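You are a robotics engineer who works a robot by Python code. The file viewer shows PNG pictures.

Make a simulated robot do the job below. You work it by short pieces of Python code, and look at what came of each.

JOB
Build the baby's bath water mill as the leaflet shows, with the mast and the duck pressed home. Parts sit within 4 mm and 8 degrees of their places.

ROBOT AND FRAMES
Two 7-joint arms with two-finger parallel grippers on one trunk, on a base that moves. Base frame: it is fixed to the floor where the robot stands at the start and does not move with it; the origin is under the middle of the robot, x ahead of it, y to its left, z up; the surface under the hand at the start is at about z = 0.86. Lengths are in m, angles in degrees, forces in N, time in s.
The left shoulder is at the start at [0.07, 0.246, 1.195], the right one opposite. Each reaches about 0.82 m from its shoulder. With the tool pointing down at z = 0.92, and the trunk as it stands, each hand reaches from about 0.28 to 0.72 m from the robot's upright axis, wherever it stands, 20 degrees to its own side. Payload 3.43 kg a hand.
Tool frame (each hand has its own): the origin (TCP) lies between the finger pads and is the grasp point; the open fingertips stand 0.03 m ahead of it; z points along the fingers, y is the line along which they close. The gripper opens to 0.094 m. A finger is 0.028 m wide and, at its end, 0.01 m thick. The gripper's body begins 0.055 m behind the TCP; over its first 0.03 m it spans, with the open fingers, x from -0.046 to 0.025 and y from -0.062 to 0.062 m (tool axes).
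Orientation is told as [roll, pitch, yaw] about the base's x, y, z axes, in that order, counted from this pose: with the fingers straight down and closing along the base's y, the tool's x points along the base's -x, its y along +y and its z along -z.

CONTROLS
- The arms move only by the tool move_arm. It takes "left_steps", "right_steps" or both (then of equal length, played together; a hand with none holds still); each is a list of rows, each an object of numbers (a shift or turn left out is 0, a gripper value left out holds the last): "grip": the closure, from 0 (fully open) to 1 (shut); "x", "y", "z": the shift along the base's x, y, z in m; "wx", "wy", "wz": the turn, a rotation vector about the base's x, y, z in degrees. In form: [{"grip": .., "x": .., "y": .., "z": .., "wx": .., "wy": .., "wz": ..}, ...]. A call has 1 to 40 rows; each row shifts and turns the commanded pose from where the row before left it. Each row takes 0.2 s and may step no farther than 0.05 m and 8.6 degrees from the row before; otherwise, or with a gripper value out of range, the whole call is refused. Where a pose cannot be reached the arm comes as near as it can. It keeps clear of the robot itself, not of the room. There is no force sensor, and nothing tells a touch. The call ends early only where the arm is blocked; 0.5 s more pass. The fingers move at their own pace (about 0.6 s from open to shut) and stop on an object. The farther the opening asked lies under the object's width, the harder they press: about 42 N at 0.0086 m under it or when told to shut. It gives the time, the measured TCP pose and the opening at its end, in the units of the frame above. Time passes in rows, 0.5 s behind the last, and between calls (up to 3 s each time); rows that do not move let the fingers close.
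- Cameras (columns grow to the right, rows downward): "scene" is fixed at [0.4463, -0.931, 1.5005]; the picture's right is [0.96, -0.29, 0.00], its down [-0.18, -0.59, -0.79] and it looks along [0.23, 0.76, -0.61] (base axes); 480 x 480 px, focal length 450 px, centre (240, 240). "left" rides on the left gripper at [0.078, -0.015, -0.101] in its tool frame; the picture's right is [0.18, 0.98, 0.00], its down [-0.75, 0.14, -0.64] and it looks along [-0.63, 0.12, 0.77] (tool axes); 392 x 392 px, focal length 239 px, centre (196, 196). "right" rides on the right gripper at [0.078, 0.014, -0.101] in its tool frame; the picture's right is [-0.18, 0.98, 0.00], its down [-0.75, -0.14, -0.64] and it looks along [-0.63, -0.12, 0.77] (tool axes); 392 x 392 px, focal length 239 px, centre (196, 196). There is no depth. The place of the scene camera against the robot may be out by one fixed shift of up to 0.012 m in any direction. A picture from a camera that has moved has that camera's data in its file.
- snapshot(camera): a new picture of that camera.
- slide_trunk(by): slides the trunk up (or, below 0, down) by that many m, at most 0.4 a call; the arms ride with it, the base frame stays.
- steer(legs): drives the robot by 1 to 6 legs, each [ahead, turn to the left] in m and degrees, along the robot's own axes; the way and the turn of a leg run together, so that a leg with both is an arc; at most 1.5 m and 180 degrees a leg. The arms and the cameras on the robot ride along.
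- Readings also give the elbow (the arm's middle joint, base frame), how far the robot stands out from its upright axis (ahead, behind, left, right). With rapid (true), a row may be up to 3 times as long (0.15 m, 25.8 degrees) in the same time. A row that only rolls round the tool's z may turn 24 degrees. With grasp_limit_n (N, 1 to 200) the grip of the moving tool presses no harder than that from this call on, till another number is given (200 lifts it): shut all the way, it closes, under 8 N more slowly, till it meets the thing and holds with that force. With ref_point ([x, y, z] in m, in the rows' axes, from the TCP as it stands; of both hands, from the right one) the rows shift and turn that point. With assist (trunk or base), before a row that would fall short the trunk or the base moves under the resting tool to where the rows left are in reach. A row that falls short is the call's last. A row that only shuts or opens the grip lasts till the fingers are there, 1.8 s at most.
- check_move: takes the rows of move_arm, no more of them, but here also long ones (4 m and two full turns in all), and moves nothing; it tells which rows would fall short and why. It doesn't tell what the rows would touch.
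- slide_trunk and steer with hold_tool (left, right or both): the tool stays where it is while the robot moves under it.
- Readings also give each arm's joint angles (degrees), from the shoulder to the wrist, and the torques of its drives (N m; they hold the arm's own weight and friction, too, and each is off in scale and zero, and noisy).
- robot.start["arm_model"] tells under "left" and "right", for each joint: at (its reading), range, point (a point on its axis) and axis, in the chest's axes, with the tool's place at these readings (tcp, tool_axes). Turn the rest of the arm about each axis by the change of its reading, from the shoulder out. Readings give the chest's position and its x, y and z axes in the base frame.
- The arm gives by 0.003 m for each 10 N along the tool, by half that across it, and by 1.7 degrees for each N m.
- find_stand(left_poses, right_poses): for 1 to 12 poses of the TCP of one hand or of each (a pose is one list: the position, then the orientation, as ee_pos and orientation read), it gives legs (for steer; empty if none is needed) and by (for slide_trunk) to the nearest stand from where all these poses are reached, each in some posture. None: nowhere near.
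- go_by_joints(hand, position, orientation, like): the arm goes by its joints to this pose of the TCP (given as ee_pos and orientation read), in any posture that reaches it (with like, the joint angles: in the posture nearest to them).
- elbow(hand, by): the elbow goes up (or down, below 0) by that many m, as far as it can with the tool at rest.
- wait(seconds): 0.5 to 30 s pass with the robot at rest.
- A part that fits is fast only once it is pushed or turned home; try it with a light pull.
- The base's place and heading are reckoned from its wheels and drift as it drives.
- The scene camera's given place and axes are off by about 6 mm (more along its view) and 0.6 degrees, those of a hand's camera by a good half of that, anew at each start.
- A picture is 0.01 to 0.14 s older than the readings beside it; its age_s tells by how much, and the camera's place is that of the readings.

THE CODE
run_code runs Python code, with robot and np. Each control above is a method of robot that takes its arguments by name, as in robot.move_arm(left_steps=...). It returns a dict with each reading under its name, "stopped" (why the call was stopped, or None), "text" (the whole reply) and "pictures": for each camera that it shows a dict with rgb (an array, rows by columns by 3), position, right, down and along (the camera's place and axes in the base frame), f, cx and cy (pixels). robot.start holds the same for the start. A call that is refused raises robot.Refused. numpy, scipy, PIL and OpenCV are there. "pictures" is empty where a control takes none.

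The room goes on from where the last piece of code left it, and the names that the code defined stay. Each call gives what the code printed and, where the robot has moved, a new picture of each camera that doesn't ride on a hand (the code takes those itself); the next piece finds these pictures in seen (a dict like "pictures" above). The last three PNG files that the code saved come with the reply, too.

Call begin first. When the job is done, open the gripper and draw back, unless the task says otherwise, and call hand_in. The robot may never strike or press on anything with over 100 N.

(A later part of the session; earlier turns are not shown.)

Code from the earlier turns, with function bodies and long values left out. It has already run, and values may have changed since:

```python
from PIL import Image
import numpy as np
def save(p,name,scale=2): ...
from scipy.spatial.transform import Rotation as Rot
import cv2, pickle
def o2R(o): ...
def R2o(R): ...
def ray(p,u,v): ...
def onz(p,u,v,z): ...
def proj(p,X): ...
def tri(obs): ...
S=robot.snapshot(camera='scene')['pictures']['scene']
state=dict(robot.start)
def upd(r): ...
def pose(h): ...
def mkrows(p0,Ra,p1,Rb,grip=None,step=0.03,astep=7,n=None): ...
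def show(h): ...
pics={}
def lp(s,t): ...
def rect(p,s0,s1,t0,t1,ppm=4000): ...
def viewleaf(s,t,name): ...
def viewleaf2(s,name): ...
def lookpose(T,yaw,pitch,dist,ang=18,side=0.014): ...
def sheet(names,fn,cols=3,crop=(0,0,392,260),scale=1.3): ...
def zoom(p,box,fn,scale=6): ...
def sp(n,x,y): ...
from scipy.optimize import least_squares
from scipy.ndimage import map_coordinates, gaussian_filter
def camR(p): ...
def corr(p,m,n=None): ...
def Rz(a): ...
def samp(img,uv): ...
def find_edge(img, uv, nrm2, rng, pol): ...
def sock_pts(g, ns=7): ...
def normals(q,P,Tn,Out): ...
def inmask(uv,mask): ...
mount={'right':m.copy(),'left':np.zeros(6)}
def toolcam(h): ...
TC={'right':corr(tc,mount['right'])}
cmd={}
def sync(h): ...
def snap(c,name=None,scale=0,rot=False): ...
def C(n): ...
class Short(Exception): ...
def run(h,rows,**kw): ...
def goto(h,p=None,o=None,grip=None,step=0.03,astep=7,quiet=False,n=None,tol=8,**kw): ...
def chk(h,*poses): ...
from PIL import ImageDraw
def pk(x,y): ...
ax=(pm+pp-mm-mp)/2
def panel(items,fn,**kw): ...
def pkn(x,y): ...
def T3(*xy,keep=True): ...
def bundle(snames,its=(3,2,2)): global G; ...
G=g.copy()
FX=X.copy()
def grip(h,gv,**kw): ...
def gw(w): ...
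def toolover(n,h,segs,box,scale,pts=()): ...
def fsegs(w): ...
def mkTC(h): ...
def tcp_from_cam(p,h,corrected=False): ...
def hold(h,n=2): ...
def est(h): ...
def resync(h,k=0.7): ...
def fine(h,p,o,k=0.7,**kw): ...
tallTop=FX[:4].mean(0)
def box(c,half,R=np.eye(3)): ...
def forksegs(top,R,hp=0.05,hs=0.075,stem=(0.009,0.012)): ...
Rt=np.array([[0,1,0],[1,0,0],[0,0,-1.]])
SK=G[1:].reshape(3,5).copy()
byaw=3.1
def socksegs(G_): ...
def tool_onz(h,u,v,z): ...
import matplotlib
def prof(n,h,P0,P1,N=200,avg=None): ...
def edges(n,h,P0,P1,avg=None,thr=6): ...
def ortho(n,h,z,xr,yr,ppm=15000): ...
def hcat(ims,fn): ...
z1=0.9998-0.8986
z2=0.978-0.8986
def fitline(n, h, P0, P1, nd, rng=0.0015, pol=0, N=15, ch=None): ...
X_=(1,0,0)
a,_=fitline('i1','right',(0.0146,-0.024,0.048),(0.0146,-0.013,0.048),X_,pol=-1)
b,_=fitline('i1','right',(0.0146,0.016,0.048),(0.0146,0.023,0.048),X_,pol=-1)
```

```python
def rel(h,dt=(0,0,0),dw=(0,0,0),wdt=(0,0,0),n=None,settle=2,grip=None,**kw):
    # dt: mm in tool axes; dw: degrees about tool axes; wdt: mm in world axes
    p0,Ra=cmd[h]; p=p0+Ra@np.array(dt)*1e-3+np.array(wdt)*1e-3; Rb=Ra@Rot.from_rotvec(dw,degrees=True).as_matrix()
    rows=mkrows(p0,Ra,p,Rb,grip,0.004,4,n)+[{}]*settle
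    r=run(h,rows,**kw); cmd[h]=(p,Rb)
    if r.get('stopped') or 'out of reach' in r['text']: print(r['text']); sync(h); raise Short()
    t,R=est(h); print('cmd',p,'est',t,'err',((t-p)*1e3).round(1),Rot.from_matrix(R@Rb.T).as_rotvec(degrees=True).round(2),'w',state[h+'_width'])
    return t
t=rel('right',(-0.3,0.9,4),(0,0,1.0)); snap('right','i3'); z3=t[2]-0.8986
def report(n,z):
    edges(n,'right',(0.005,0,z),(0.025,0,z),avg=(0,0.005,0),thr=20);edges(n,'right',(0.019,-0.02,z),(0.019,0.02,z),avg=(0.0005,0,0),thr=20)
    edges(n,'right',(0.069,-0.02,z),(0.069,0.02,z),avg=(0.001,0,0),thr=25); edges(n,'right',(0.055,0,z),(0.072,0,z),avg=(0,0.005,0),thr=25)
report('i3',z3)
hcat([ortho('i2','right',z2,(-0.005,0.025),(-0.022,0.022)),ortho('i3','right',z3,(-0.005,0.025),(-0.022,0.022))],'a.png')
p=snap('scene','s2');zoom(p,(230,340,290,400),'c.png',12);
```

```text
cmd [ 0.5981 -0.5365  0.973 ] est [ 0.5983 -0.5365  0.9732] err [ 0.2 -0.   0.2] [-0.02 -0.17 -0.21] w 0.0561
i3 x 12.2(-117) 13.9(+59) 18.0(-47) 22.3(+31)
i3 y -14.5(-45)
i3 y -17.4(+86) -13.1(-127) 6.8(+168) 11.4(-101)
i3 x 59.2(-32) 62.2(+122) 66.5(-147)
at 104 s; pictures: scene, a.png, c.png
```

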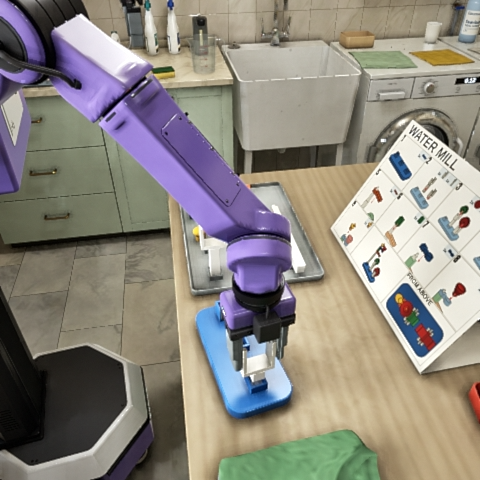

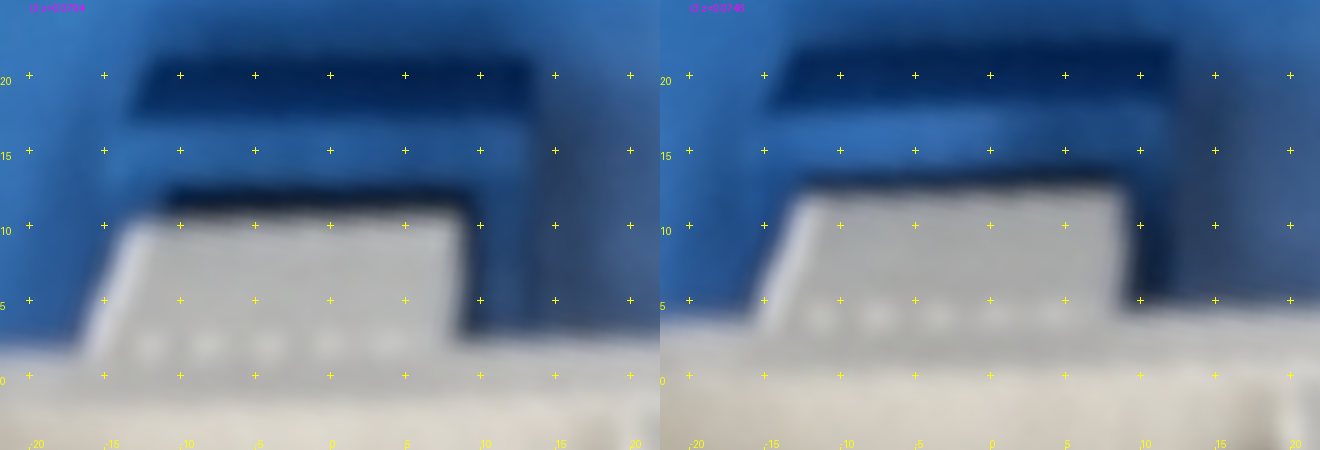

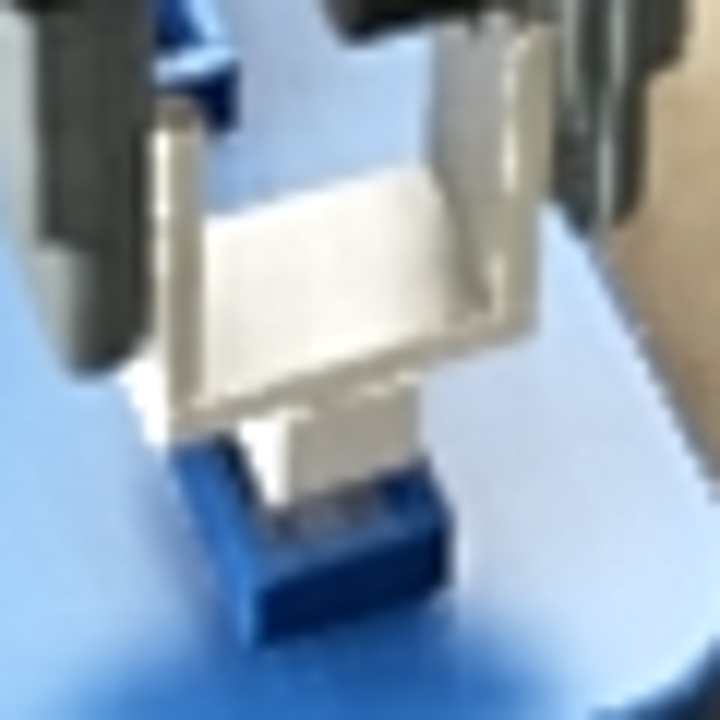

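```python
pics['S']=S
ms=np.zeros(6)
P,Tn,Out=sock_pts(G,4)
fpts=[(FX[0],(170+187/6,170+350/6)),(FX[2],(170+331/6,170+338/6)),(FX[3],(170+320/6,170+299/6)),(FX[5],(170+162/6,170+288/6)),(FX[7],(170+290/6,170+274/6))]
q=corr(S,ms); print([ (proj(q,X)-uv).round(1) for X,uv in fpts], proj(q,SK[:,:3])*2)
cen=[(450,608),(478,675),(513,751)]
def r0(x): 
    q=corr(S,x); return np.r_[(proj(q,SK[:,:3])-np.array(cen)/2).ravel()/0.7,np.concatenate([proj(q,X)-uv for X,uv in fpts])/0.7,x[:3]/0.008,x[3:]/0.01]
ms=least_squares(r0,ms,x_scale=1e-3).x
for rng in(2,1.5,1.5):
    q=corr(S,ms); uv,nn=normals(q,P,Tn,Out); e_,st=find_edge(gaussian_filter(S['rgb'][...,1:].astype(float).mean(2),0.4),uv,nn,rng,1); ok=st>10
    def r1(x):
        q=corr(S,x); return np.r_[(((proj(q,P)-e_)*nn).sum(1))[ok]/0.4,np.concatenate([proj(q,X)-uv for X,uv in fpts])/0.5,x[:3]/0.008,x[3:]/0.01]
    so=least_squares(r1,ms,x_scale=1e-3,loss='soft_l1'); ms=so.x
print(ms[:3]*1e3,np.degrees(ms[3:]),np.std(so.fun))
mount['scene']=ms
t,R=tcp_from_cam(pics['i3'],'right')
Rf=R@Rot.from_rotvec([0,0,-1.0],degrees=True).as_matrix()@Rt
top=t+R@[0.0007,-0.0011,-0.010]
segs=socksegs(G)+box(top+Rf@[0,0,-0.081],np.array([0.01,0.013,0]),Rf)+box(top+Rf@[0,0,-0.053],np.array([0.026,0.013,0]),Rf)
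panel([('S',SK[2,:3]),('s2',SK[2,:3])],'a.png',half=25,scale=14,segs=segs)
panel([('S',SK[2,:3]),('s2',SK[2,:3])],'b.png',half=25,scale=14)
```

```text
[array([2.2, 0.9]), array([2.3, 0.2]), array([2.5, 1. ]), array([1.4, 0.8]), array([1.4, 1.1])] [[454.3478 613.9548]
 [483.2899 684.3795]
 [517.9144 759.4916]]
[ 8.5297  1.9821 -5.9115] [-0.0369 -0.2791  0.0344] 0.49409260395863414
at 104 s; pictures: a.png, b.png
```

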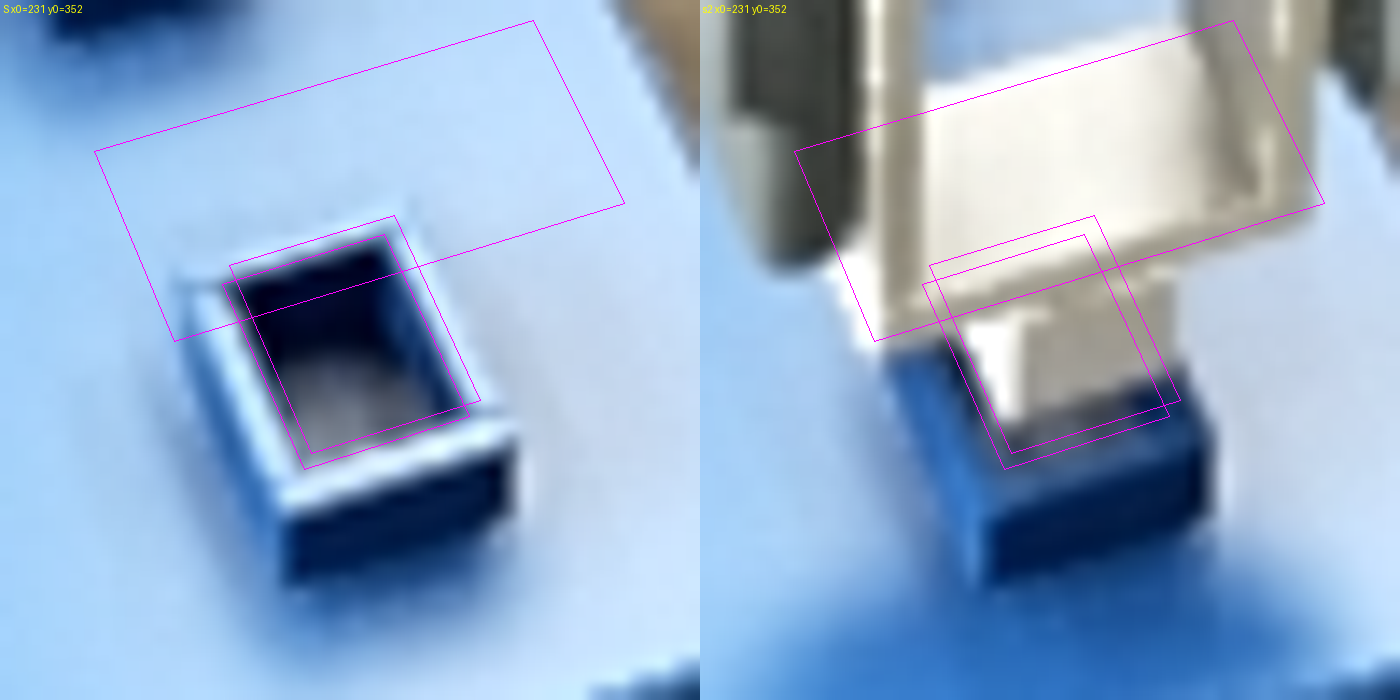

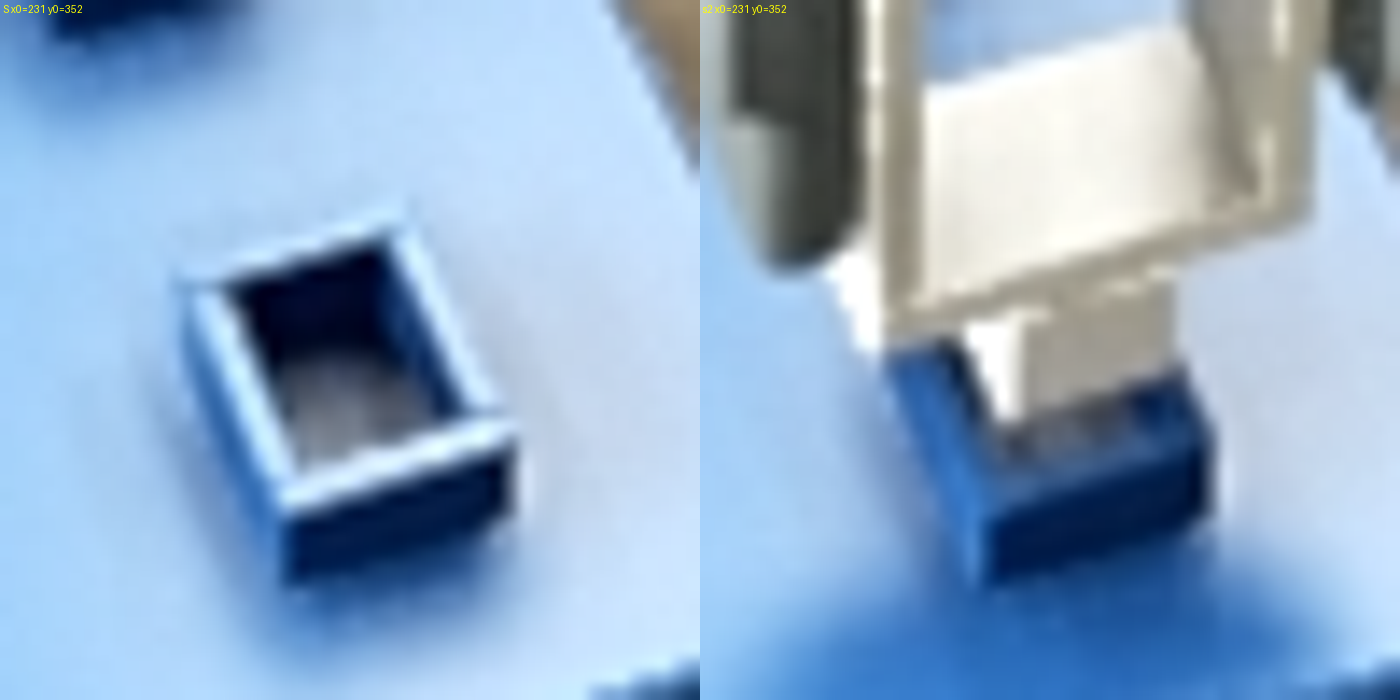

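```python
t=rel('right',(-1.0,-0.4,5.5)); snap('right','i4'); z4=t[2]-0.8986
report('i4',z4)
hcat([ortho('i3','right',z3,(-0.005,0.025),(-0.022,0.022)),ortho('i4','right',z4,(-0.005,0.025),(-0.022,0.022))],'a.png')
p=snap('scene','s3');panel([('s2',SK[2,:3]),('s3',SK[2,:3])],'b.png',half=25,scale=14,segs=socksegs(G))
```

```text
cmd [ 0.5977 -0.5375  0.9675] est [ 0.5985 -0.5365  0.9685] err [0.8 1.1 1. ] [-0.02 -0.18 -0.15] w 0.0561
i4 x 13.6(-75) 15.1(+29) 18.8(-51) 23.1(+29)
i4 y -14.9(-37) 11.8(-21)
i4 y -17.5(+84) -13.3(-131) 6.8(+162) 11.4(-102)
i4 x 59.5(-26) 60.4(-28) 63.2(+124) 67.5(-148)
at 105 s; pictures: scene, a.png, b.png
```

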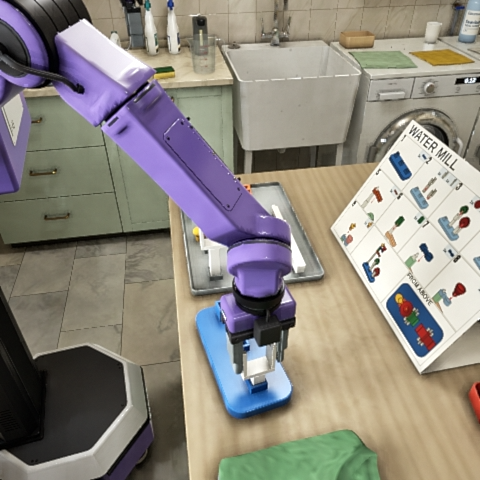

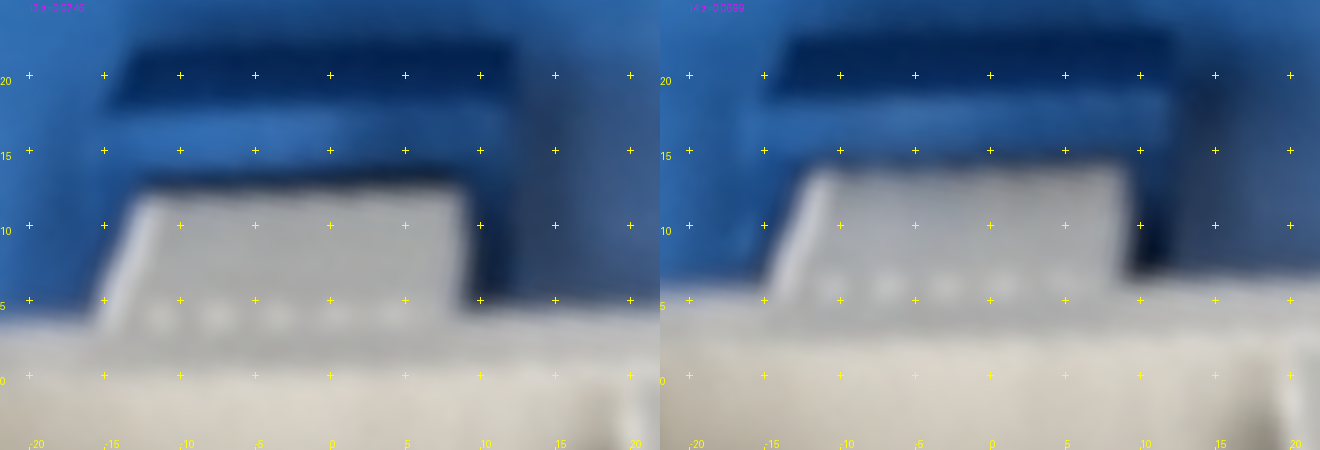

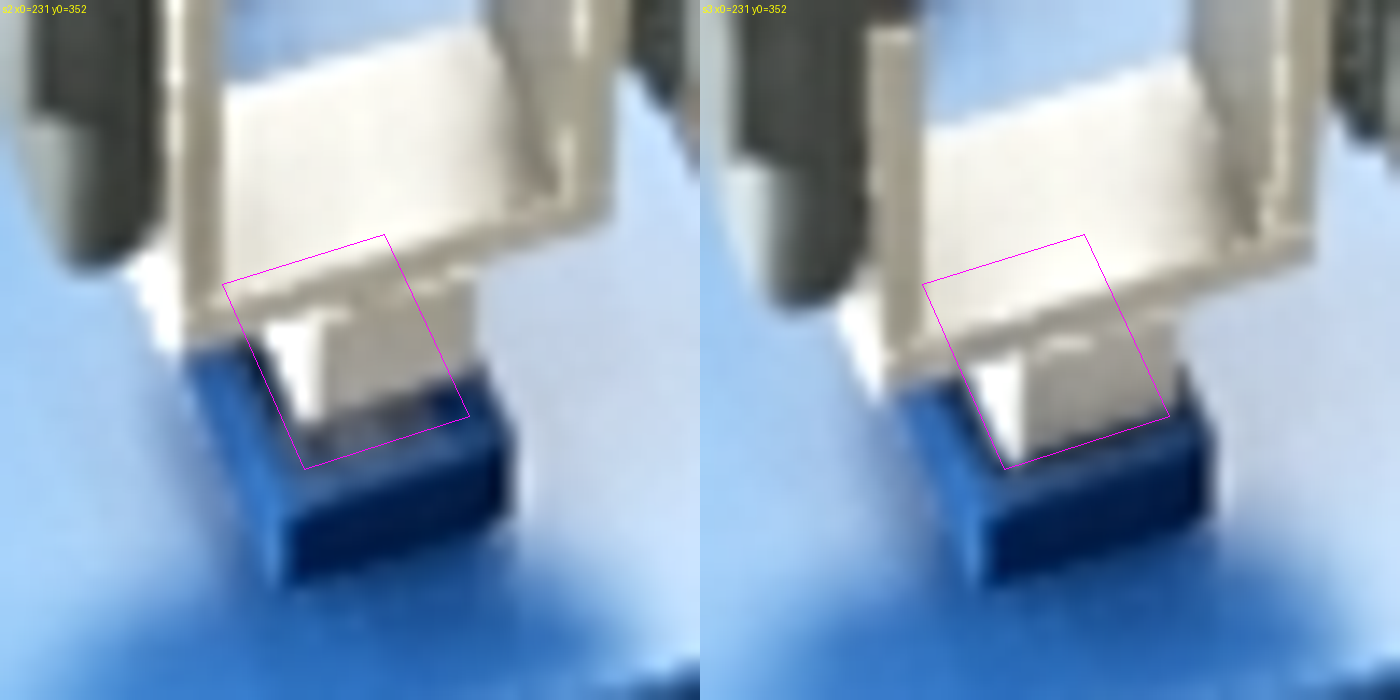

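```python
t=rel('right',(0,-0.4,0)); t=rel('right',(0,0,5),n=3); snap('right','i5'); z5=z4-0.005
report('i5',z5)
hcat([ortho('i4','right',z4,(-0.005,0.025),(-0.022,0.022)),ortho('i5','right',z5,(-0.005,0.025),(-0.022,0.022))],'a.png')
p=snap('scene','s4');panel([('s3',SK[2,:3]),('s4',SK[2,:3])],'b.png',half=25,scale=14,segs=socksegs(G))
```

```text
cmd [ 0.5973 -0.5376  0.9675] est [ 0.5969 -0.537   0.9681] err [-0.5  0.5  0.6] [ 0.03 -0.15 -0.18] w 0.0561
cmd [ 0.5973 -0.5376  0.9625] est [ 0.5976 -0.5366  0.9637] err [0.3 1.  1.2] [ 0.05 -0.2  -0.1 ] w 0.0561
i5 x 5.3(-25) 12.5(-30) 14.7(-40) 18.8(-47) 23.3(+30)
i5 y -14.1(-31) 13.4(-37)
i5 y -16.8(+89) -12.5(-131) 7.6(+159) 12.1(-89)
i5 x 59.7(-30) 63.1(+127) 67.3(-141)
at 107 s; pictures: scene, a.png, b.png
```

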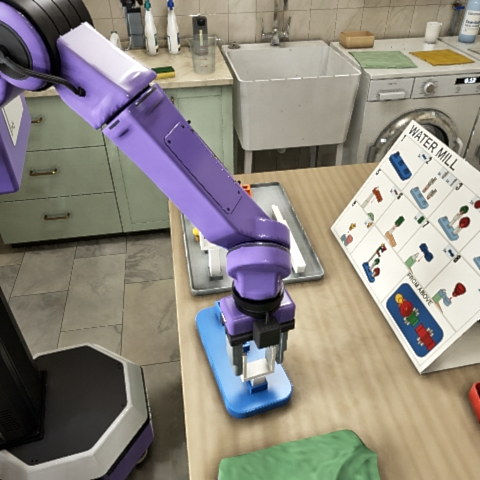

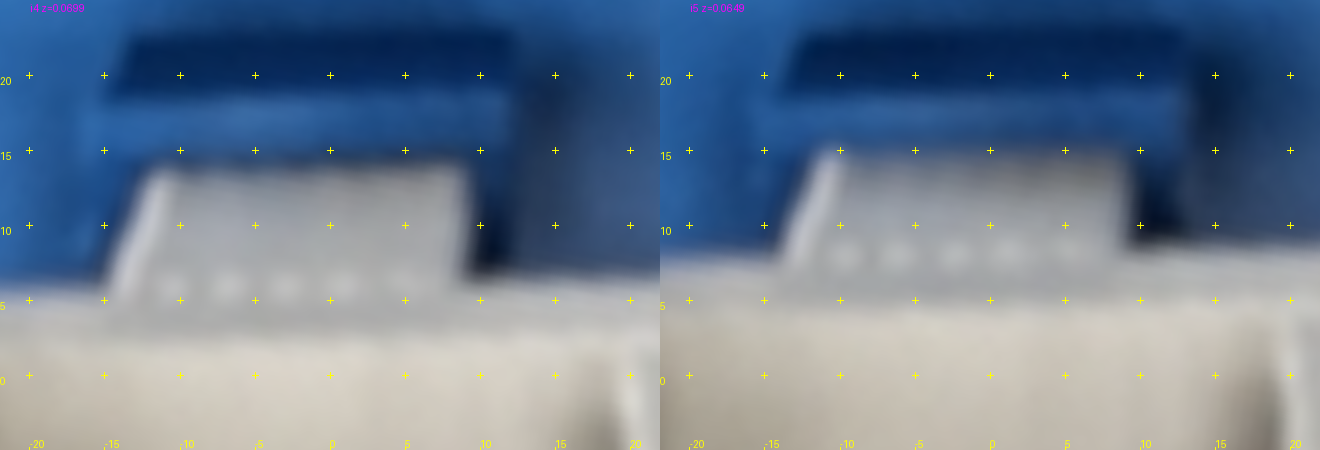

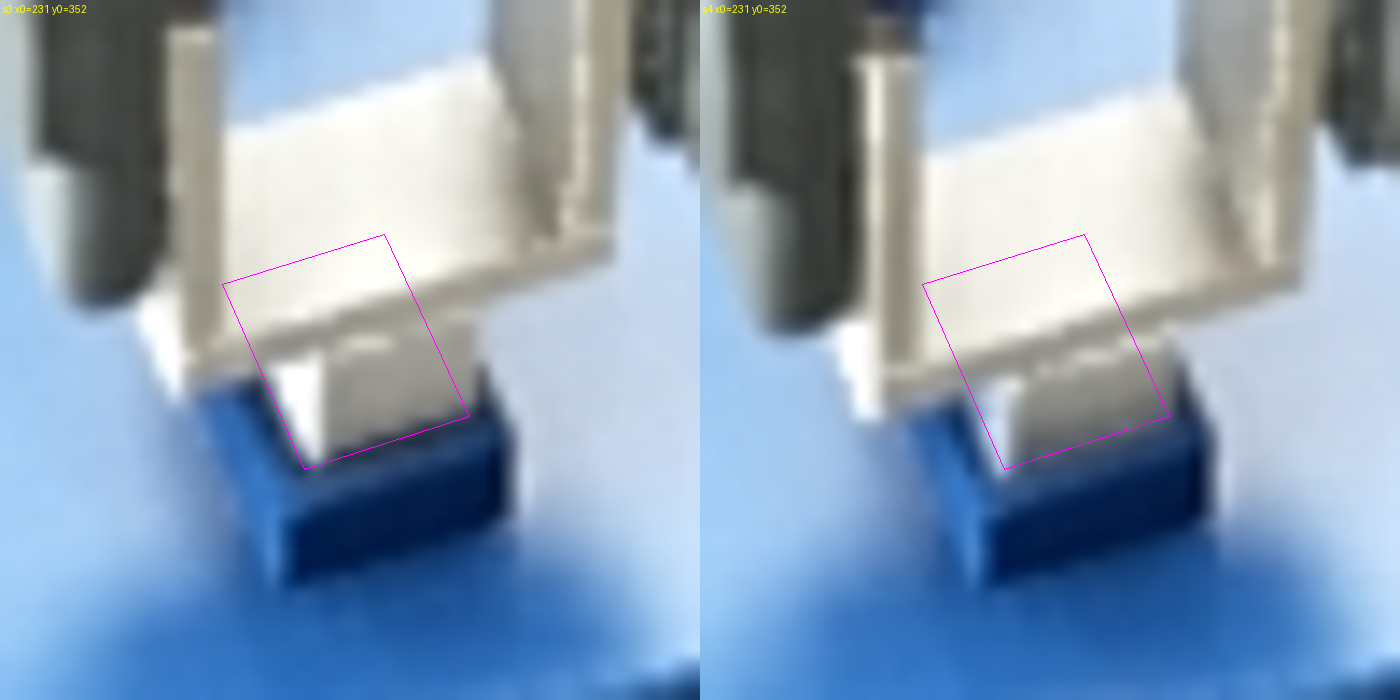

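```python
zz=z5
for k,d in enumerate([6,5,3,3]):
    t=rel('right',(0,0,d),n=3); zz-=d*1e-3; snap('right','j%d'%k)
    edges('j%d'%k,'right',(0.005,0,zz),(0.025,0,zz),avg=(0,0.005,0),thr=20); edges('j%d'%k,'right',(0.055,0,zz),(0.072,0,zz),avg=(0,0.005,0),thr=45)
    edges('j%d'%k,'right',(-0.02,0,0.041),(0.0,0,0.041),avg=(0,0.005,0),thr=35)
    print(state['right_joint torques'])
sheet(['j0','j1','j2','j3'],'sheet.png',cols=2,crop=(100,60,280,230),scale=3.5)
p=snap('scene','s5');panel([('s4',SK[2,:3]),('s5',SK[2,:3])],'b.png',half=30,scale=10)
```

```text
cmd [ 0.5973 -0.5376  0.9565] est [ 0.5968 -0.5371  0.9567] err [-0.5  0.5  0.2] [ 0.04 -0.11 -0.14] w 0.0561
j0 x 7.2(-56) 11.6(-39) 14.6(-46) 18.7(-42) 23.3(+38)
j0 x 63.0(+131) 67.2(-155)
j0 x -11.0(+82)
[13.18, -7.04, 1.32, -5.47, -0.09, -0.1, -0.03]
cmd [ 0.5973 -0.5376  0.9515] est [ 0.5965 -0.5367  0.9529] err [-0.8  0.8  1.4] [ 0.01 -0.21 -0.17] w 0.0561
j1 x 9.4(-64) 13.7(-49) 18.9(-48) 23.6(+34)
j1 x 63.0(+136) 67.3(-160)
j1 x -11.0(+89)
[13.15, -6.66, 1.25, -5.53, -0.05, -0.18, -0.03]
cmd [ 0.5973 -0.5376  0.9485] est [ 0.5965 -0.5366  0.9527] err [-0.8  1.   4.2] [-0.08 -0.26 -0.16] w 0.0561
j2 x 10.8(-69) 15.4(-52) 19.9(-50) 24.6(+36)
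j2 x 63.2(+145) 67.4(-162)
j2 x -11.0(+88)
[10.79, -5.47, 1.47, -3.95, 0.05, -0.07, -0.01]
cmd [ 0.5973 -0.5376  0.9455] est [ 0.5969 -0.5368  0.9521] err [-0.5  0.8  6.6] [-0.28 -0.55  0.02] w 0.0561
j3 x 12.0(-65) 16.6(-63) 20.9(-48)
j3 x 63.4(+141) 67.5(-167)
j3 x -11.0(+84)
[8.15, -3.86, 1.32, -1.57, 0.18, -0.48, -0.01]
at 111 s; pictures: scene, sheet.png, b.png
```

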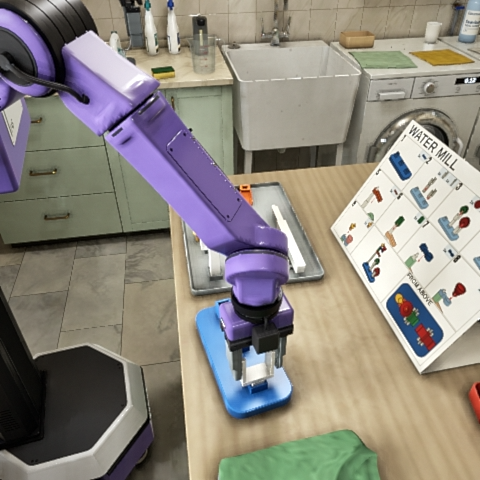

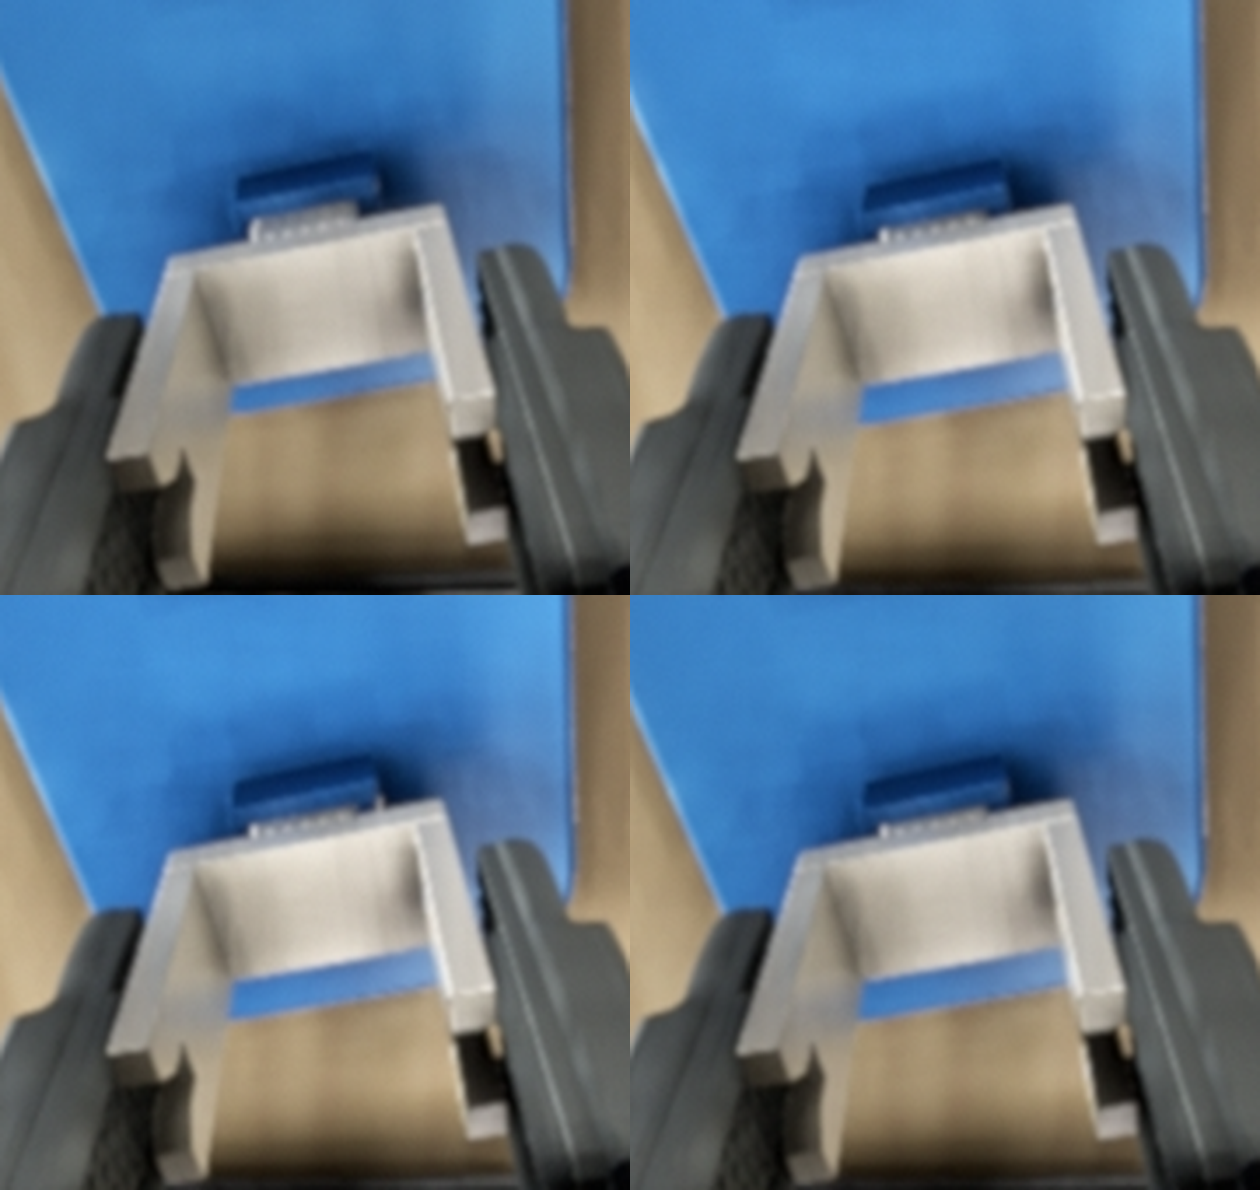

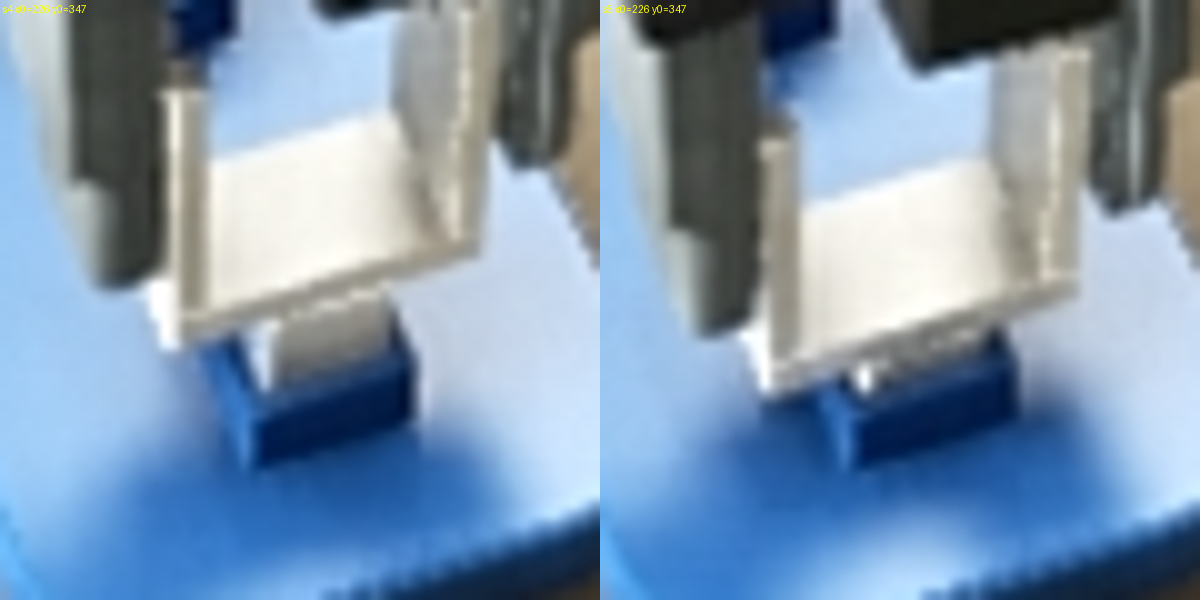

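```python
rel('right',(0,0,-5.5),n=3)
grip('right',gw(0.075))
goto('right',cmd['right'][0]+[0,0,0.06],None,step=0.015,quiet=True); hold('right'); snap('right','k0')
goto('right',[0.60,-0.50,1.08],None,quiet=True)
goto('right',[*tallTop[:2],1.08],[0,0,-96.4],quiet=True)
fine('right',[*tallTop[:2],1.04],[0,0,-96.4]); snap('right','h5')
panel([('h5',tallTop-[0,0,0.04])],'a.png',half=70,scale=7,segs=forksegs(tallTop,Rz(-6.4),0.042,0.129,(0.01,0.013)))
panel([('k0',SK[2,:3]+[0,0,0.02])],'b.png',half=80,scale=5,segs=socksegs(G))
```

```text
cmd [ 0.5973 -0.5376  0.951 ] est [ 0.5968 -0.537   0.9525] err [-0.5  0.6  1.5] [-0.01 -0.16 -0.09] w 0.0561
width 0.0748
resync [-1.9  1.2  1. ] [ 0.17 -0.16 -0.23]
at [ 0.6016 -0.2481  1.04  ] err [-0.   0.2  0. ] [ 0.13 -0.21 -0.22] q [150.8, -3.2, -1.7, 114.5, 17.2, -42.2, 102.5]
at 121 s; pictures: scene, a.png, b.png
```

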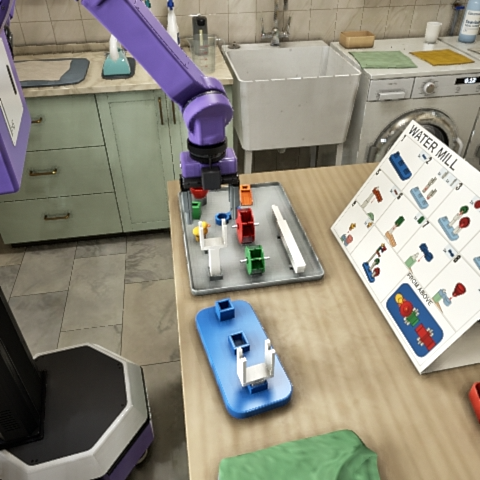

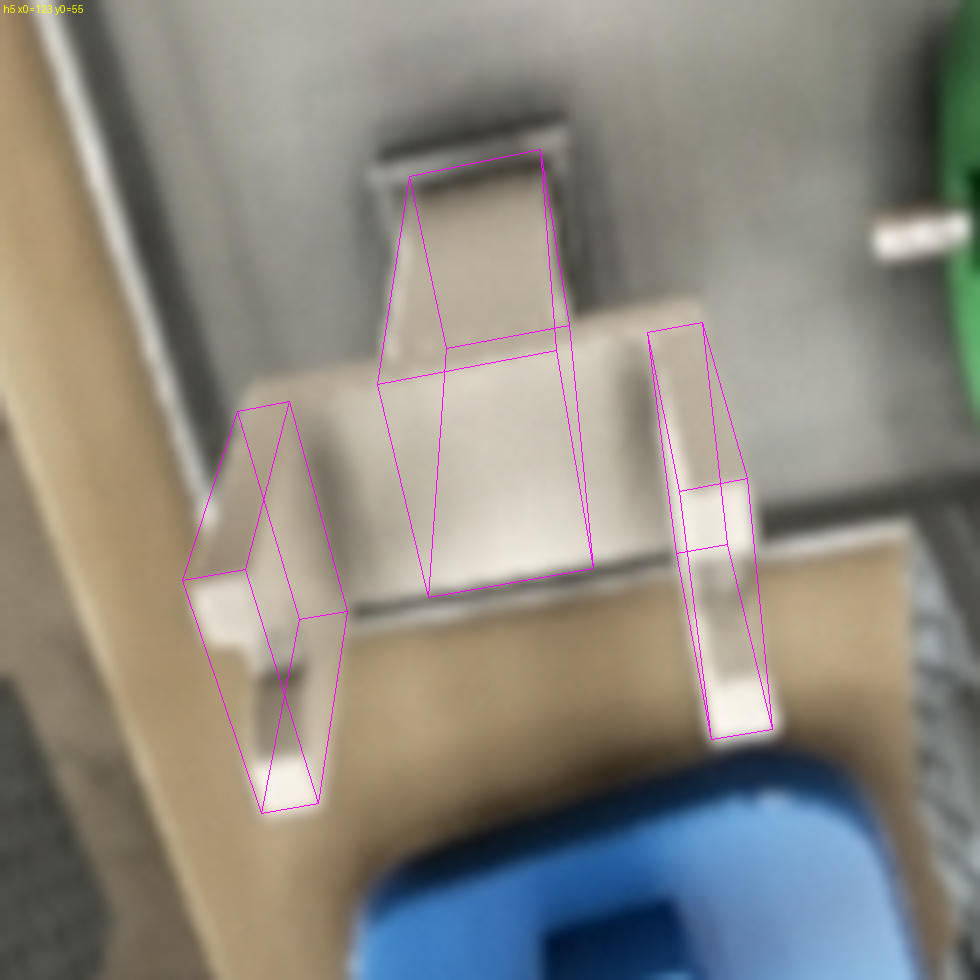

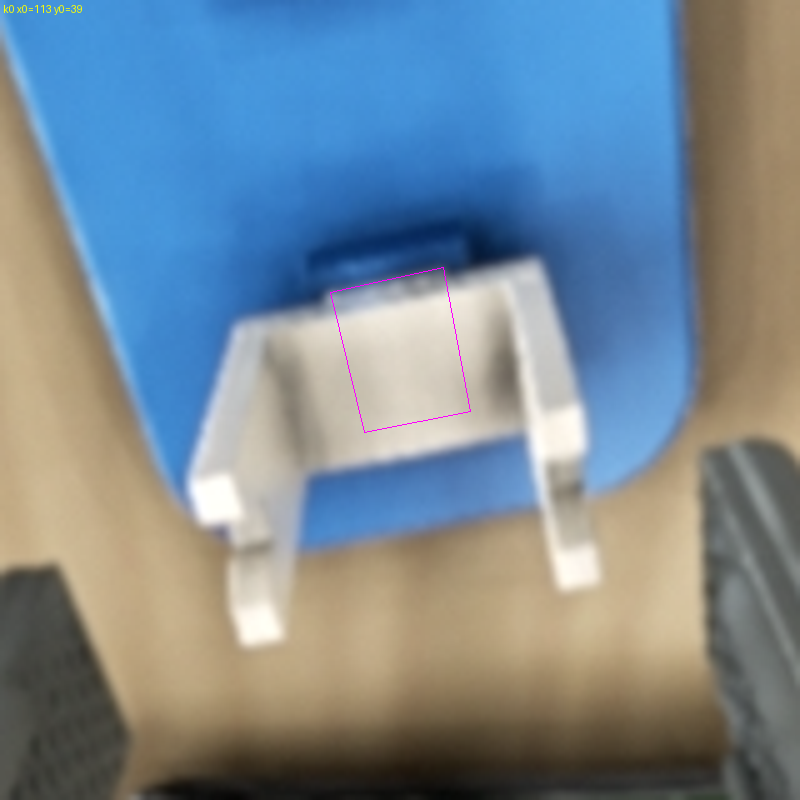

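```python
gp=np.array([0.6016,-0.2486,0.985])
goto('right',gp,None,step=0.015); hold('right'); print(est('right')[0]); snap('right','h6')
grip('right',1,grasp_limit_n=25); snap('right','h7')
goto('right',gp+[0,0,0.03],None,step=0.01,quiet=True)
goto('right',gp+[0,0,0.08],None,step=0.02,quiet=True)
goto('right',[SK[1,0],SK[1,1],1.065],[0,0,-90+byaw],quiet=True)
fine('right',[SK[1,0],SK[1,1],1.04],[0,0,-90+byaw]); snap('right','i6')
sheet(['h6','h7','i6'],'sheet.png',cols=2,crop=(90,20,300,250),scale=3)
```

```text
right cmd [ 0.6016 -0.2486  0.985 ] [  0.    0.  -96.4] err [1.  2.4 0. ] [-0.5  0.1 -0.2] w 0.0748 q [141.8, -3.7, -1.7, 112.9, 16.0, -33.8, 99.7]
[ 0.6015 -0.2478  0.9855]
width 0.056
resync [ 0.5 -1.4 -2. ] [-0.32  0.33 -0.12]
at [ 0.5923 -0.4577  1.0407] err [ 0.2 -0.5  0.7] [ 0.07 -0.21 -0.14] q [150.3, 21.1, -21.5, 103.6, 3.1, -47.9, 77.3]
at 131 s; pictures: scene, sheet.png
```

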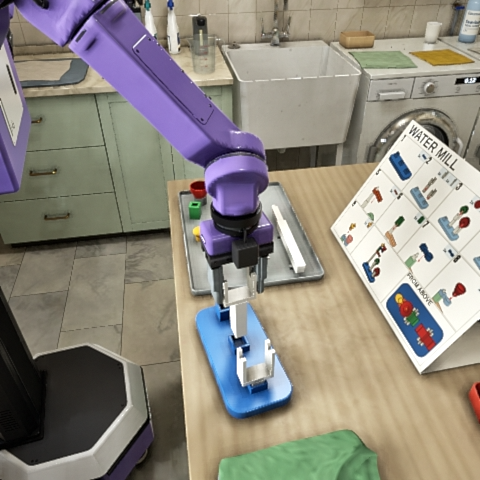

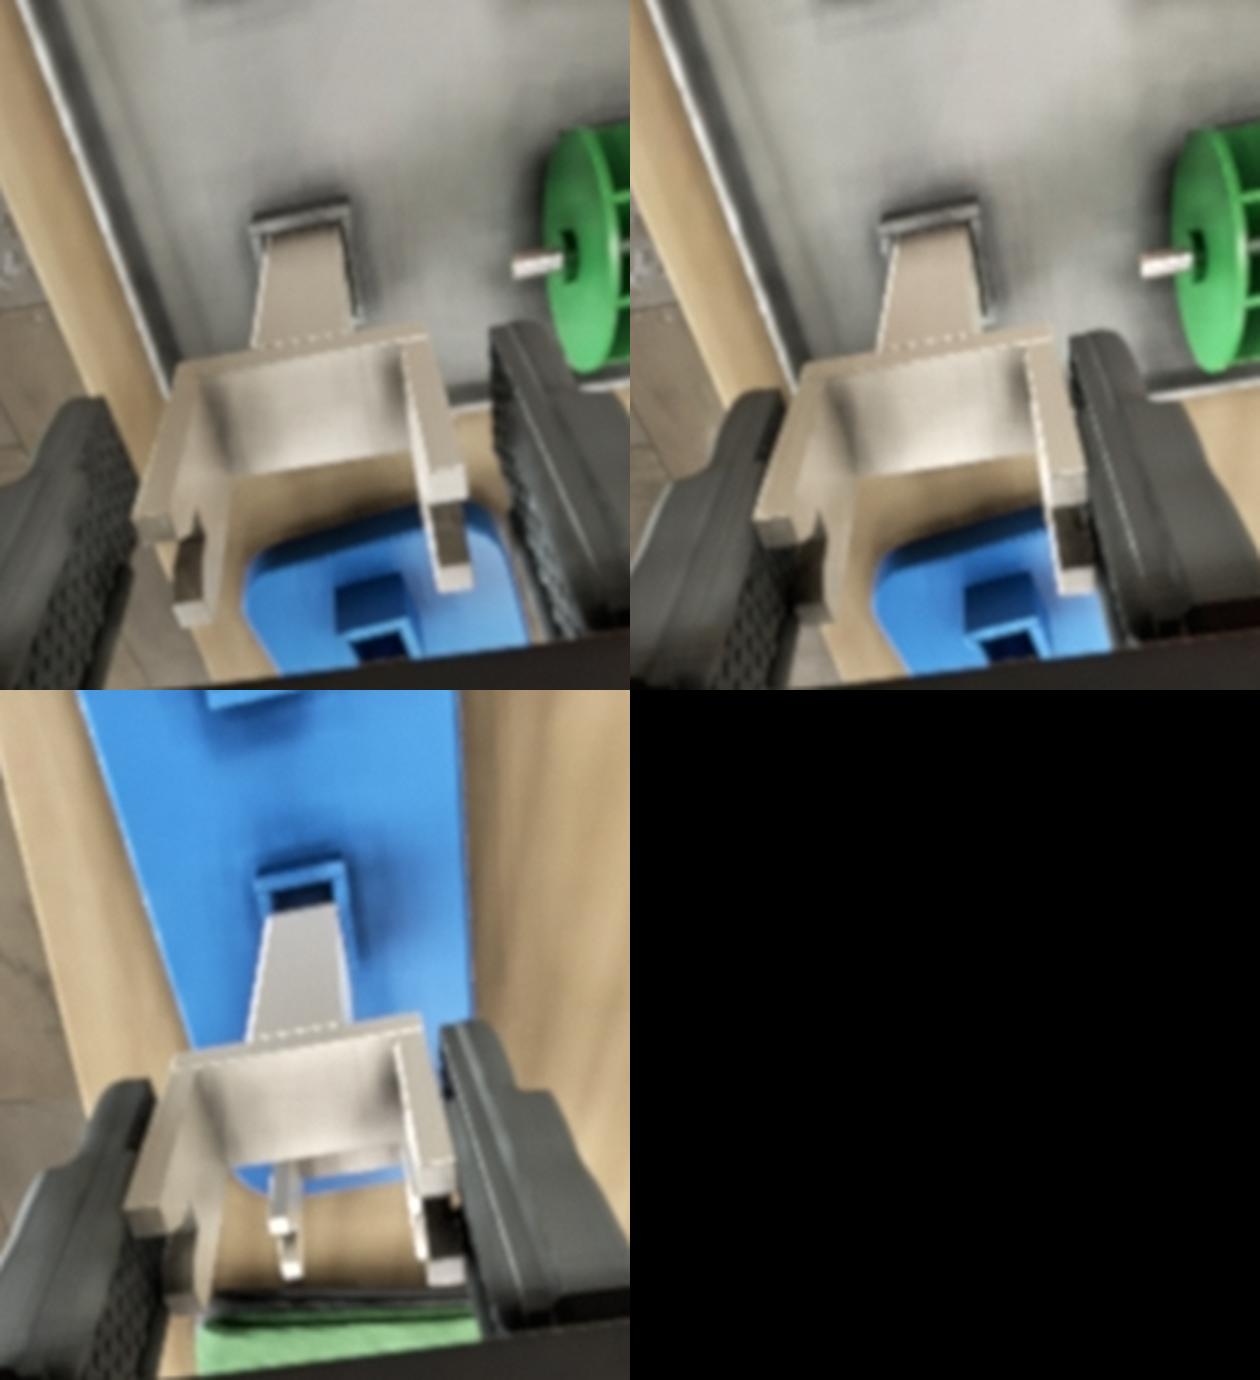

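```python
zs=0.118; z6=1.0407-0.8980
def stemrep(n,zs):
    fitline(n,'right',(0.0135,-0.006,zs),(0.0135,0.006,zs),X_,rng=0.003,pol=-1)
    edges(n,'right',(0.0135,-0.02,zs-0.004),(0.0135,0.02,zs-0.004),avg=(0,0,0.001),thr=30)
stemrep('i6',zs)
a,_=fitline('i6','right',(0.0140,-0.024,0.038),(0.0140,-0.014,0.038),X_,pol=-1,rng=0.003); b,_=fitline('i6','right',(0.0140,0.016,0.038),(0.0140,0.023,0.038),X_,pol=-1,rng=0.003); print(np.degrees((b[0]-a[0])/(b[1]-a[1])))
edges('i6','right',(0.010,-0.02,z6),(0.010,0.02,z6),avg=(0.001,0,0),thr=25); edges('i6','right',(0,0,z6),(0.025,0,z6),avg=(0,0.005,0),thr=25)
hcat([ortho('i6','right',zs,(-0.02,0.025),(-0.022,0.022)),ortho('i6','right',z6,(-0.02,0.025),(-0.022,0.022))],'a.png')
p=snap('scene','s6')
t,R=tcp_from_cam(pics['i6'],'right')
segs=socksegs(G)+box(t+R@[0.0005,-0.001,zs],np.array([0.013,0.01,0]),R)
panel([('s6',SK[1,:3]+[0,0,0.02])],'b.png',half=30,scale=12,segs=segs)
```

```text
i6 mid [ 14.46   0.   118.  ] angle 0.12 rms 0.04
i6 y -10.4(+112) -8.2(-42) 10.8(-53) 14.5(-59)
i6 mid [ 13.9833 -19.      38.    ] angle 0.21 rms 0.13
i6 mid [13.81 19.5  38.  ] angle -6.92 rms 0.64
-0.2579550246476423
i6 y -14.7(+28) -10.3(-64) 9.7(+100) 14.6(-62)
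i6 x 7.4(-105) 14.3(+81) 19.0(-59)
at 131 s; pictures: a.png, b.png
```

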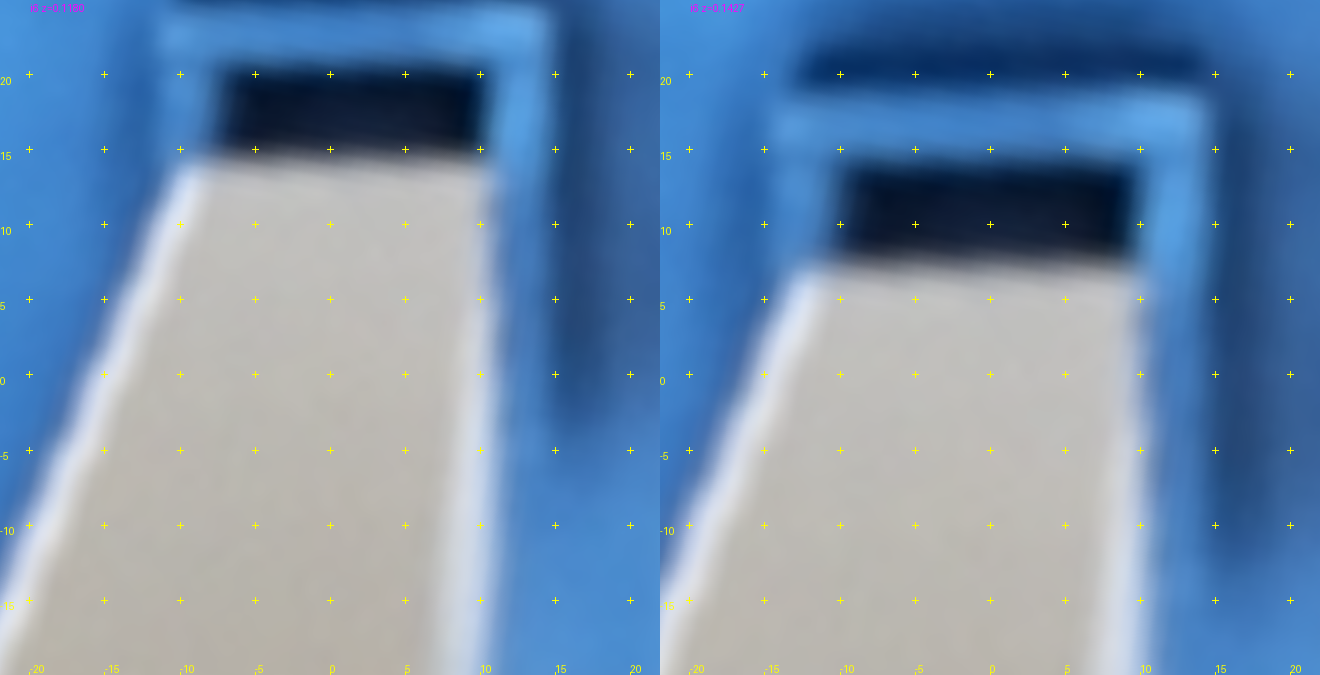

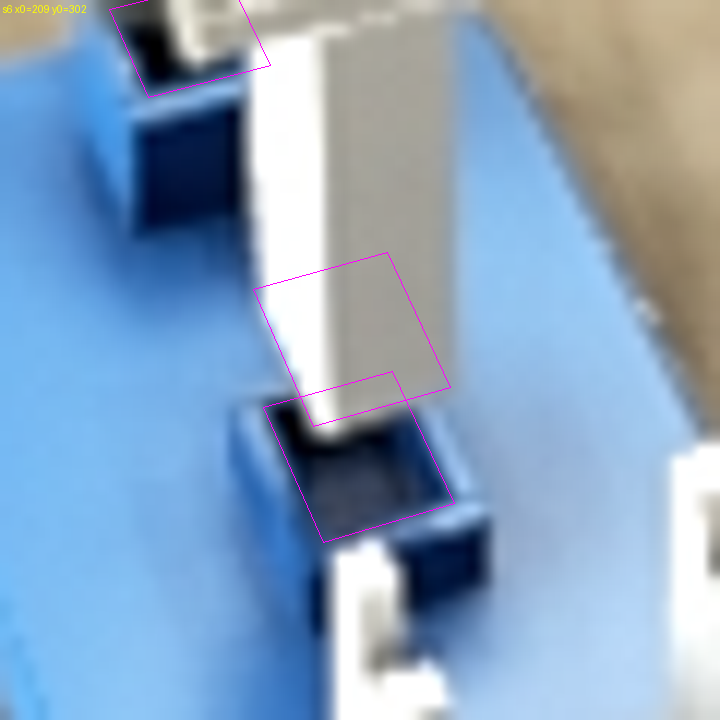

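```python
t=rel('right',(0,-0.4,21.5)); snap('right','i7'); z7=z6-0.0215
edges('i7','right',(0.0165,-0.02,z7),(0.0165,0.02,z7),avg=(0.001,0,0),thr=15); edges('i7','right',(0,0,z7),(0.025,0,z7),avg=(0,0.005,0),thr=25)
edges('i7','right',(0.074,-0.02,z7-0.0095),(0.074,0.02,z7-0.0095),avg=(0.001,0,0),thr=25)
hcat([ortho('i7','right',z7,(-0.005,0.025),(-0.022,0.022))],'a.png')
p=snap('scene','s7')
panel([('s7',SK[1,:3])],'b.png',half=22,scale=16,segs=socksegs(G))
```

```text
cmd [ 0.5917 -0.4572  1.0185] est [ 0.5922 -0.4559  1.0194] err [0.5 1.3 0.9] [ 0.   -0.2  -0.14] w 0.056
i7 y -15.2(+23) -13.3(-19) 8.5(+15) 14.2(-34) 17.8(+17)
i7 x 13.0(-75) 17.9(-34) 21.2(+28)
i7 y -14.7(+98) -10.1(-127) 9.5(+143) 14.1(-85)
at 132 s; pictures: scene, a.png, b.png
```

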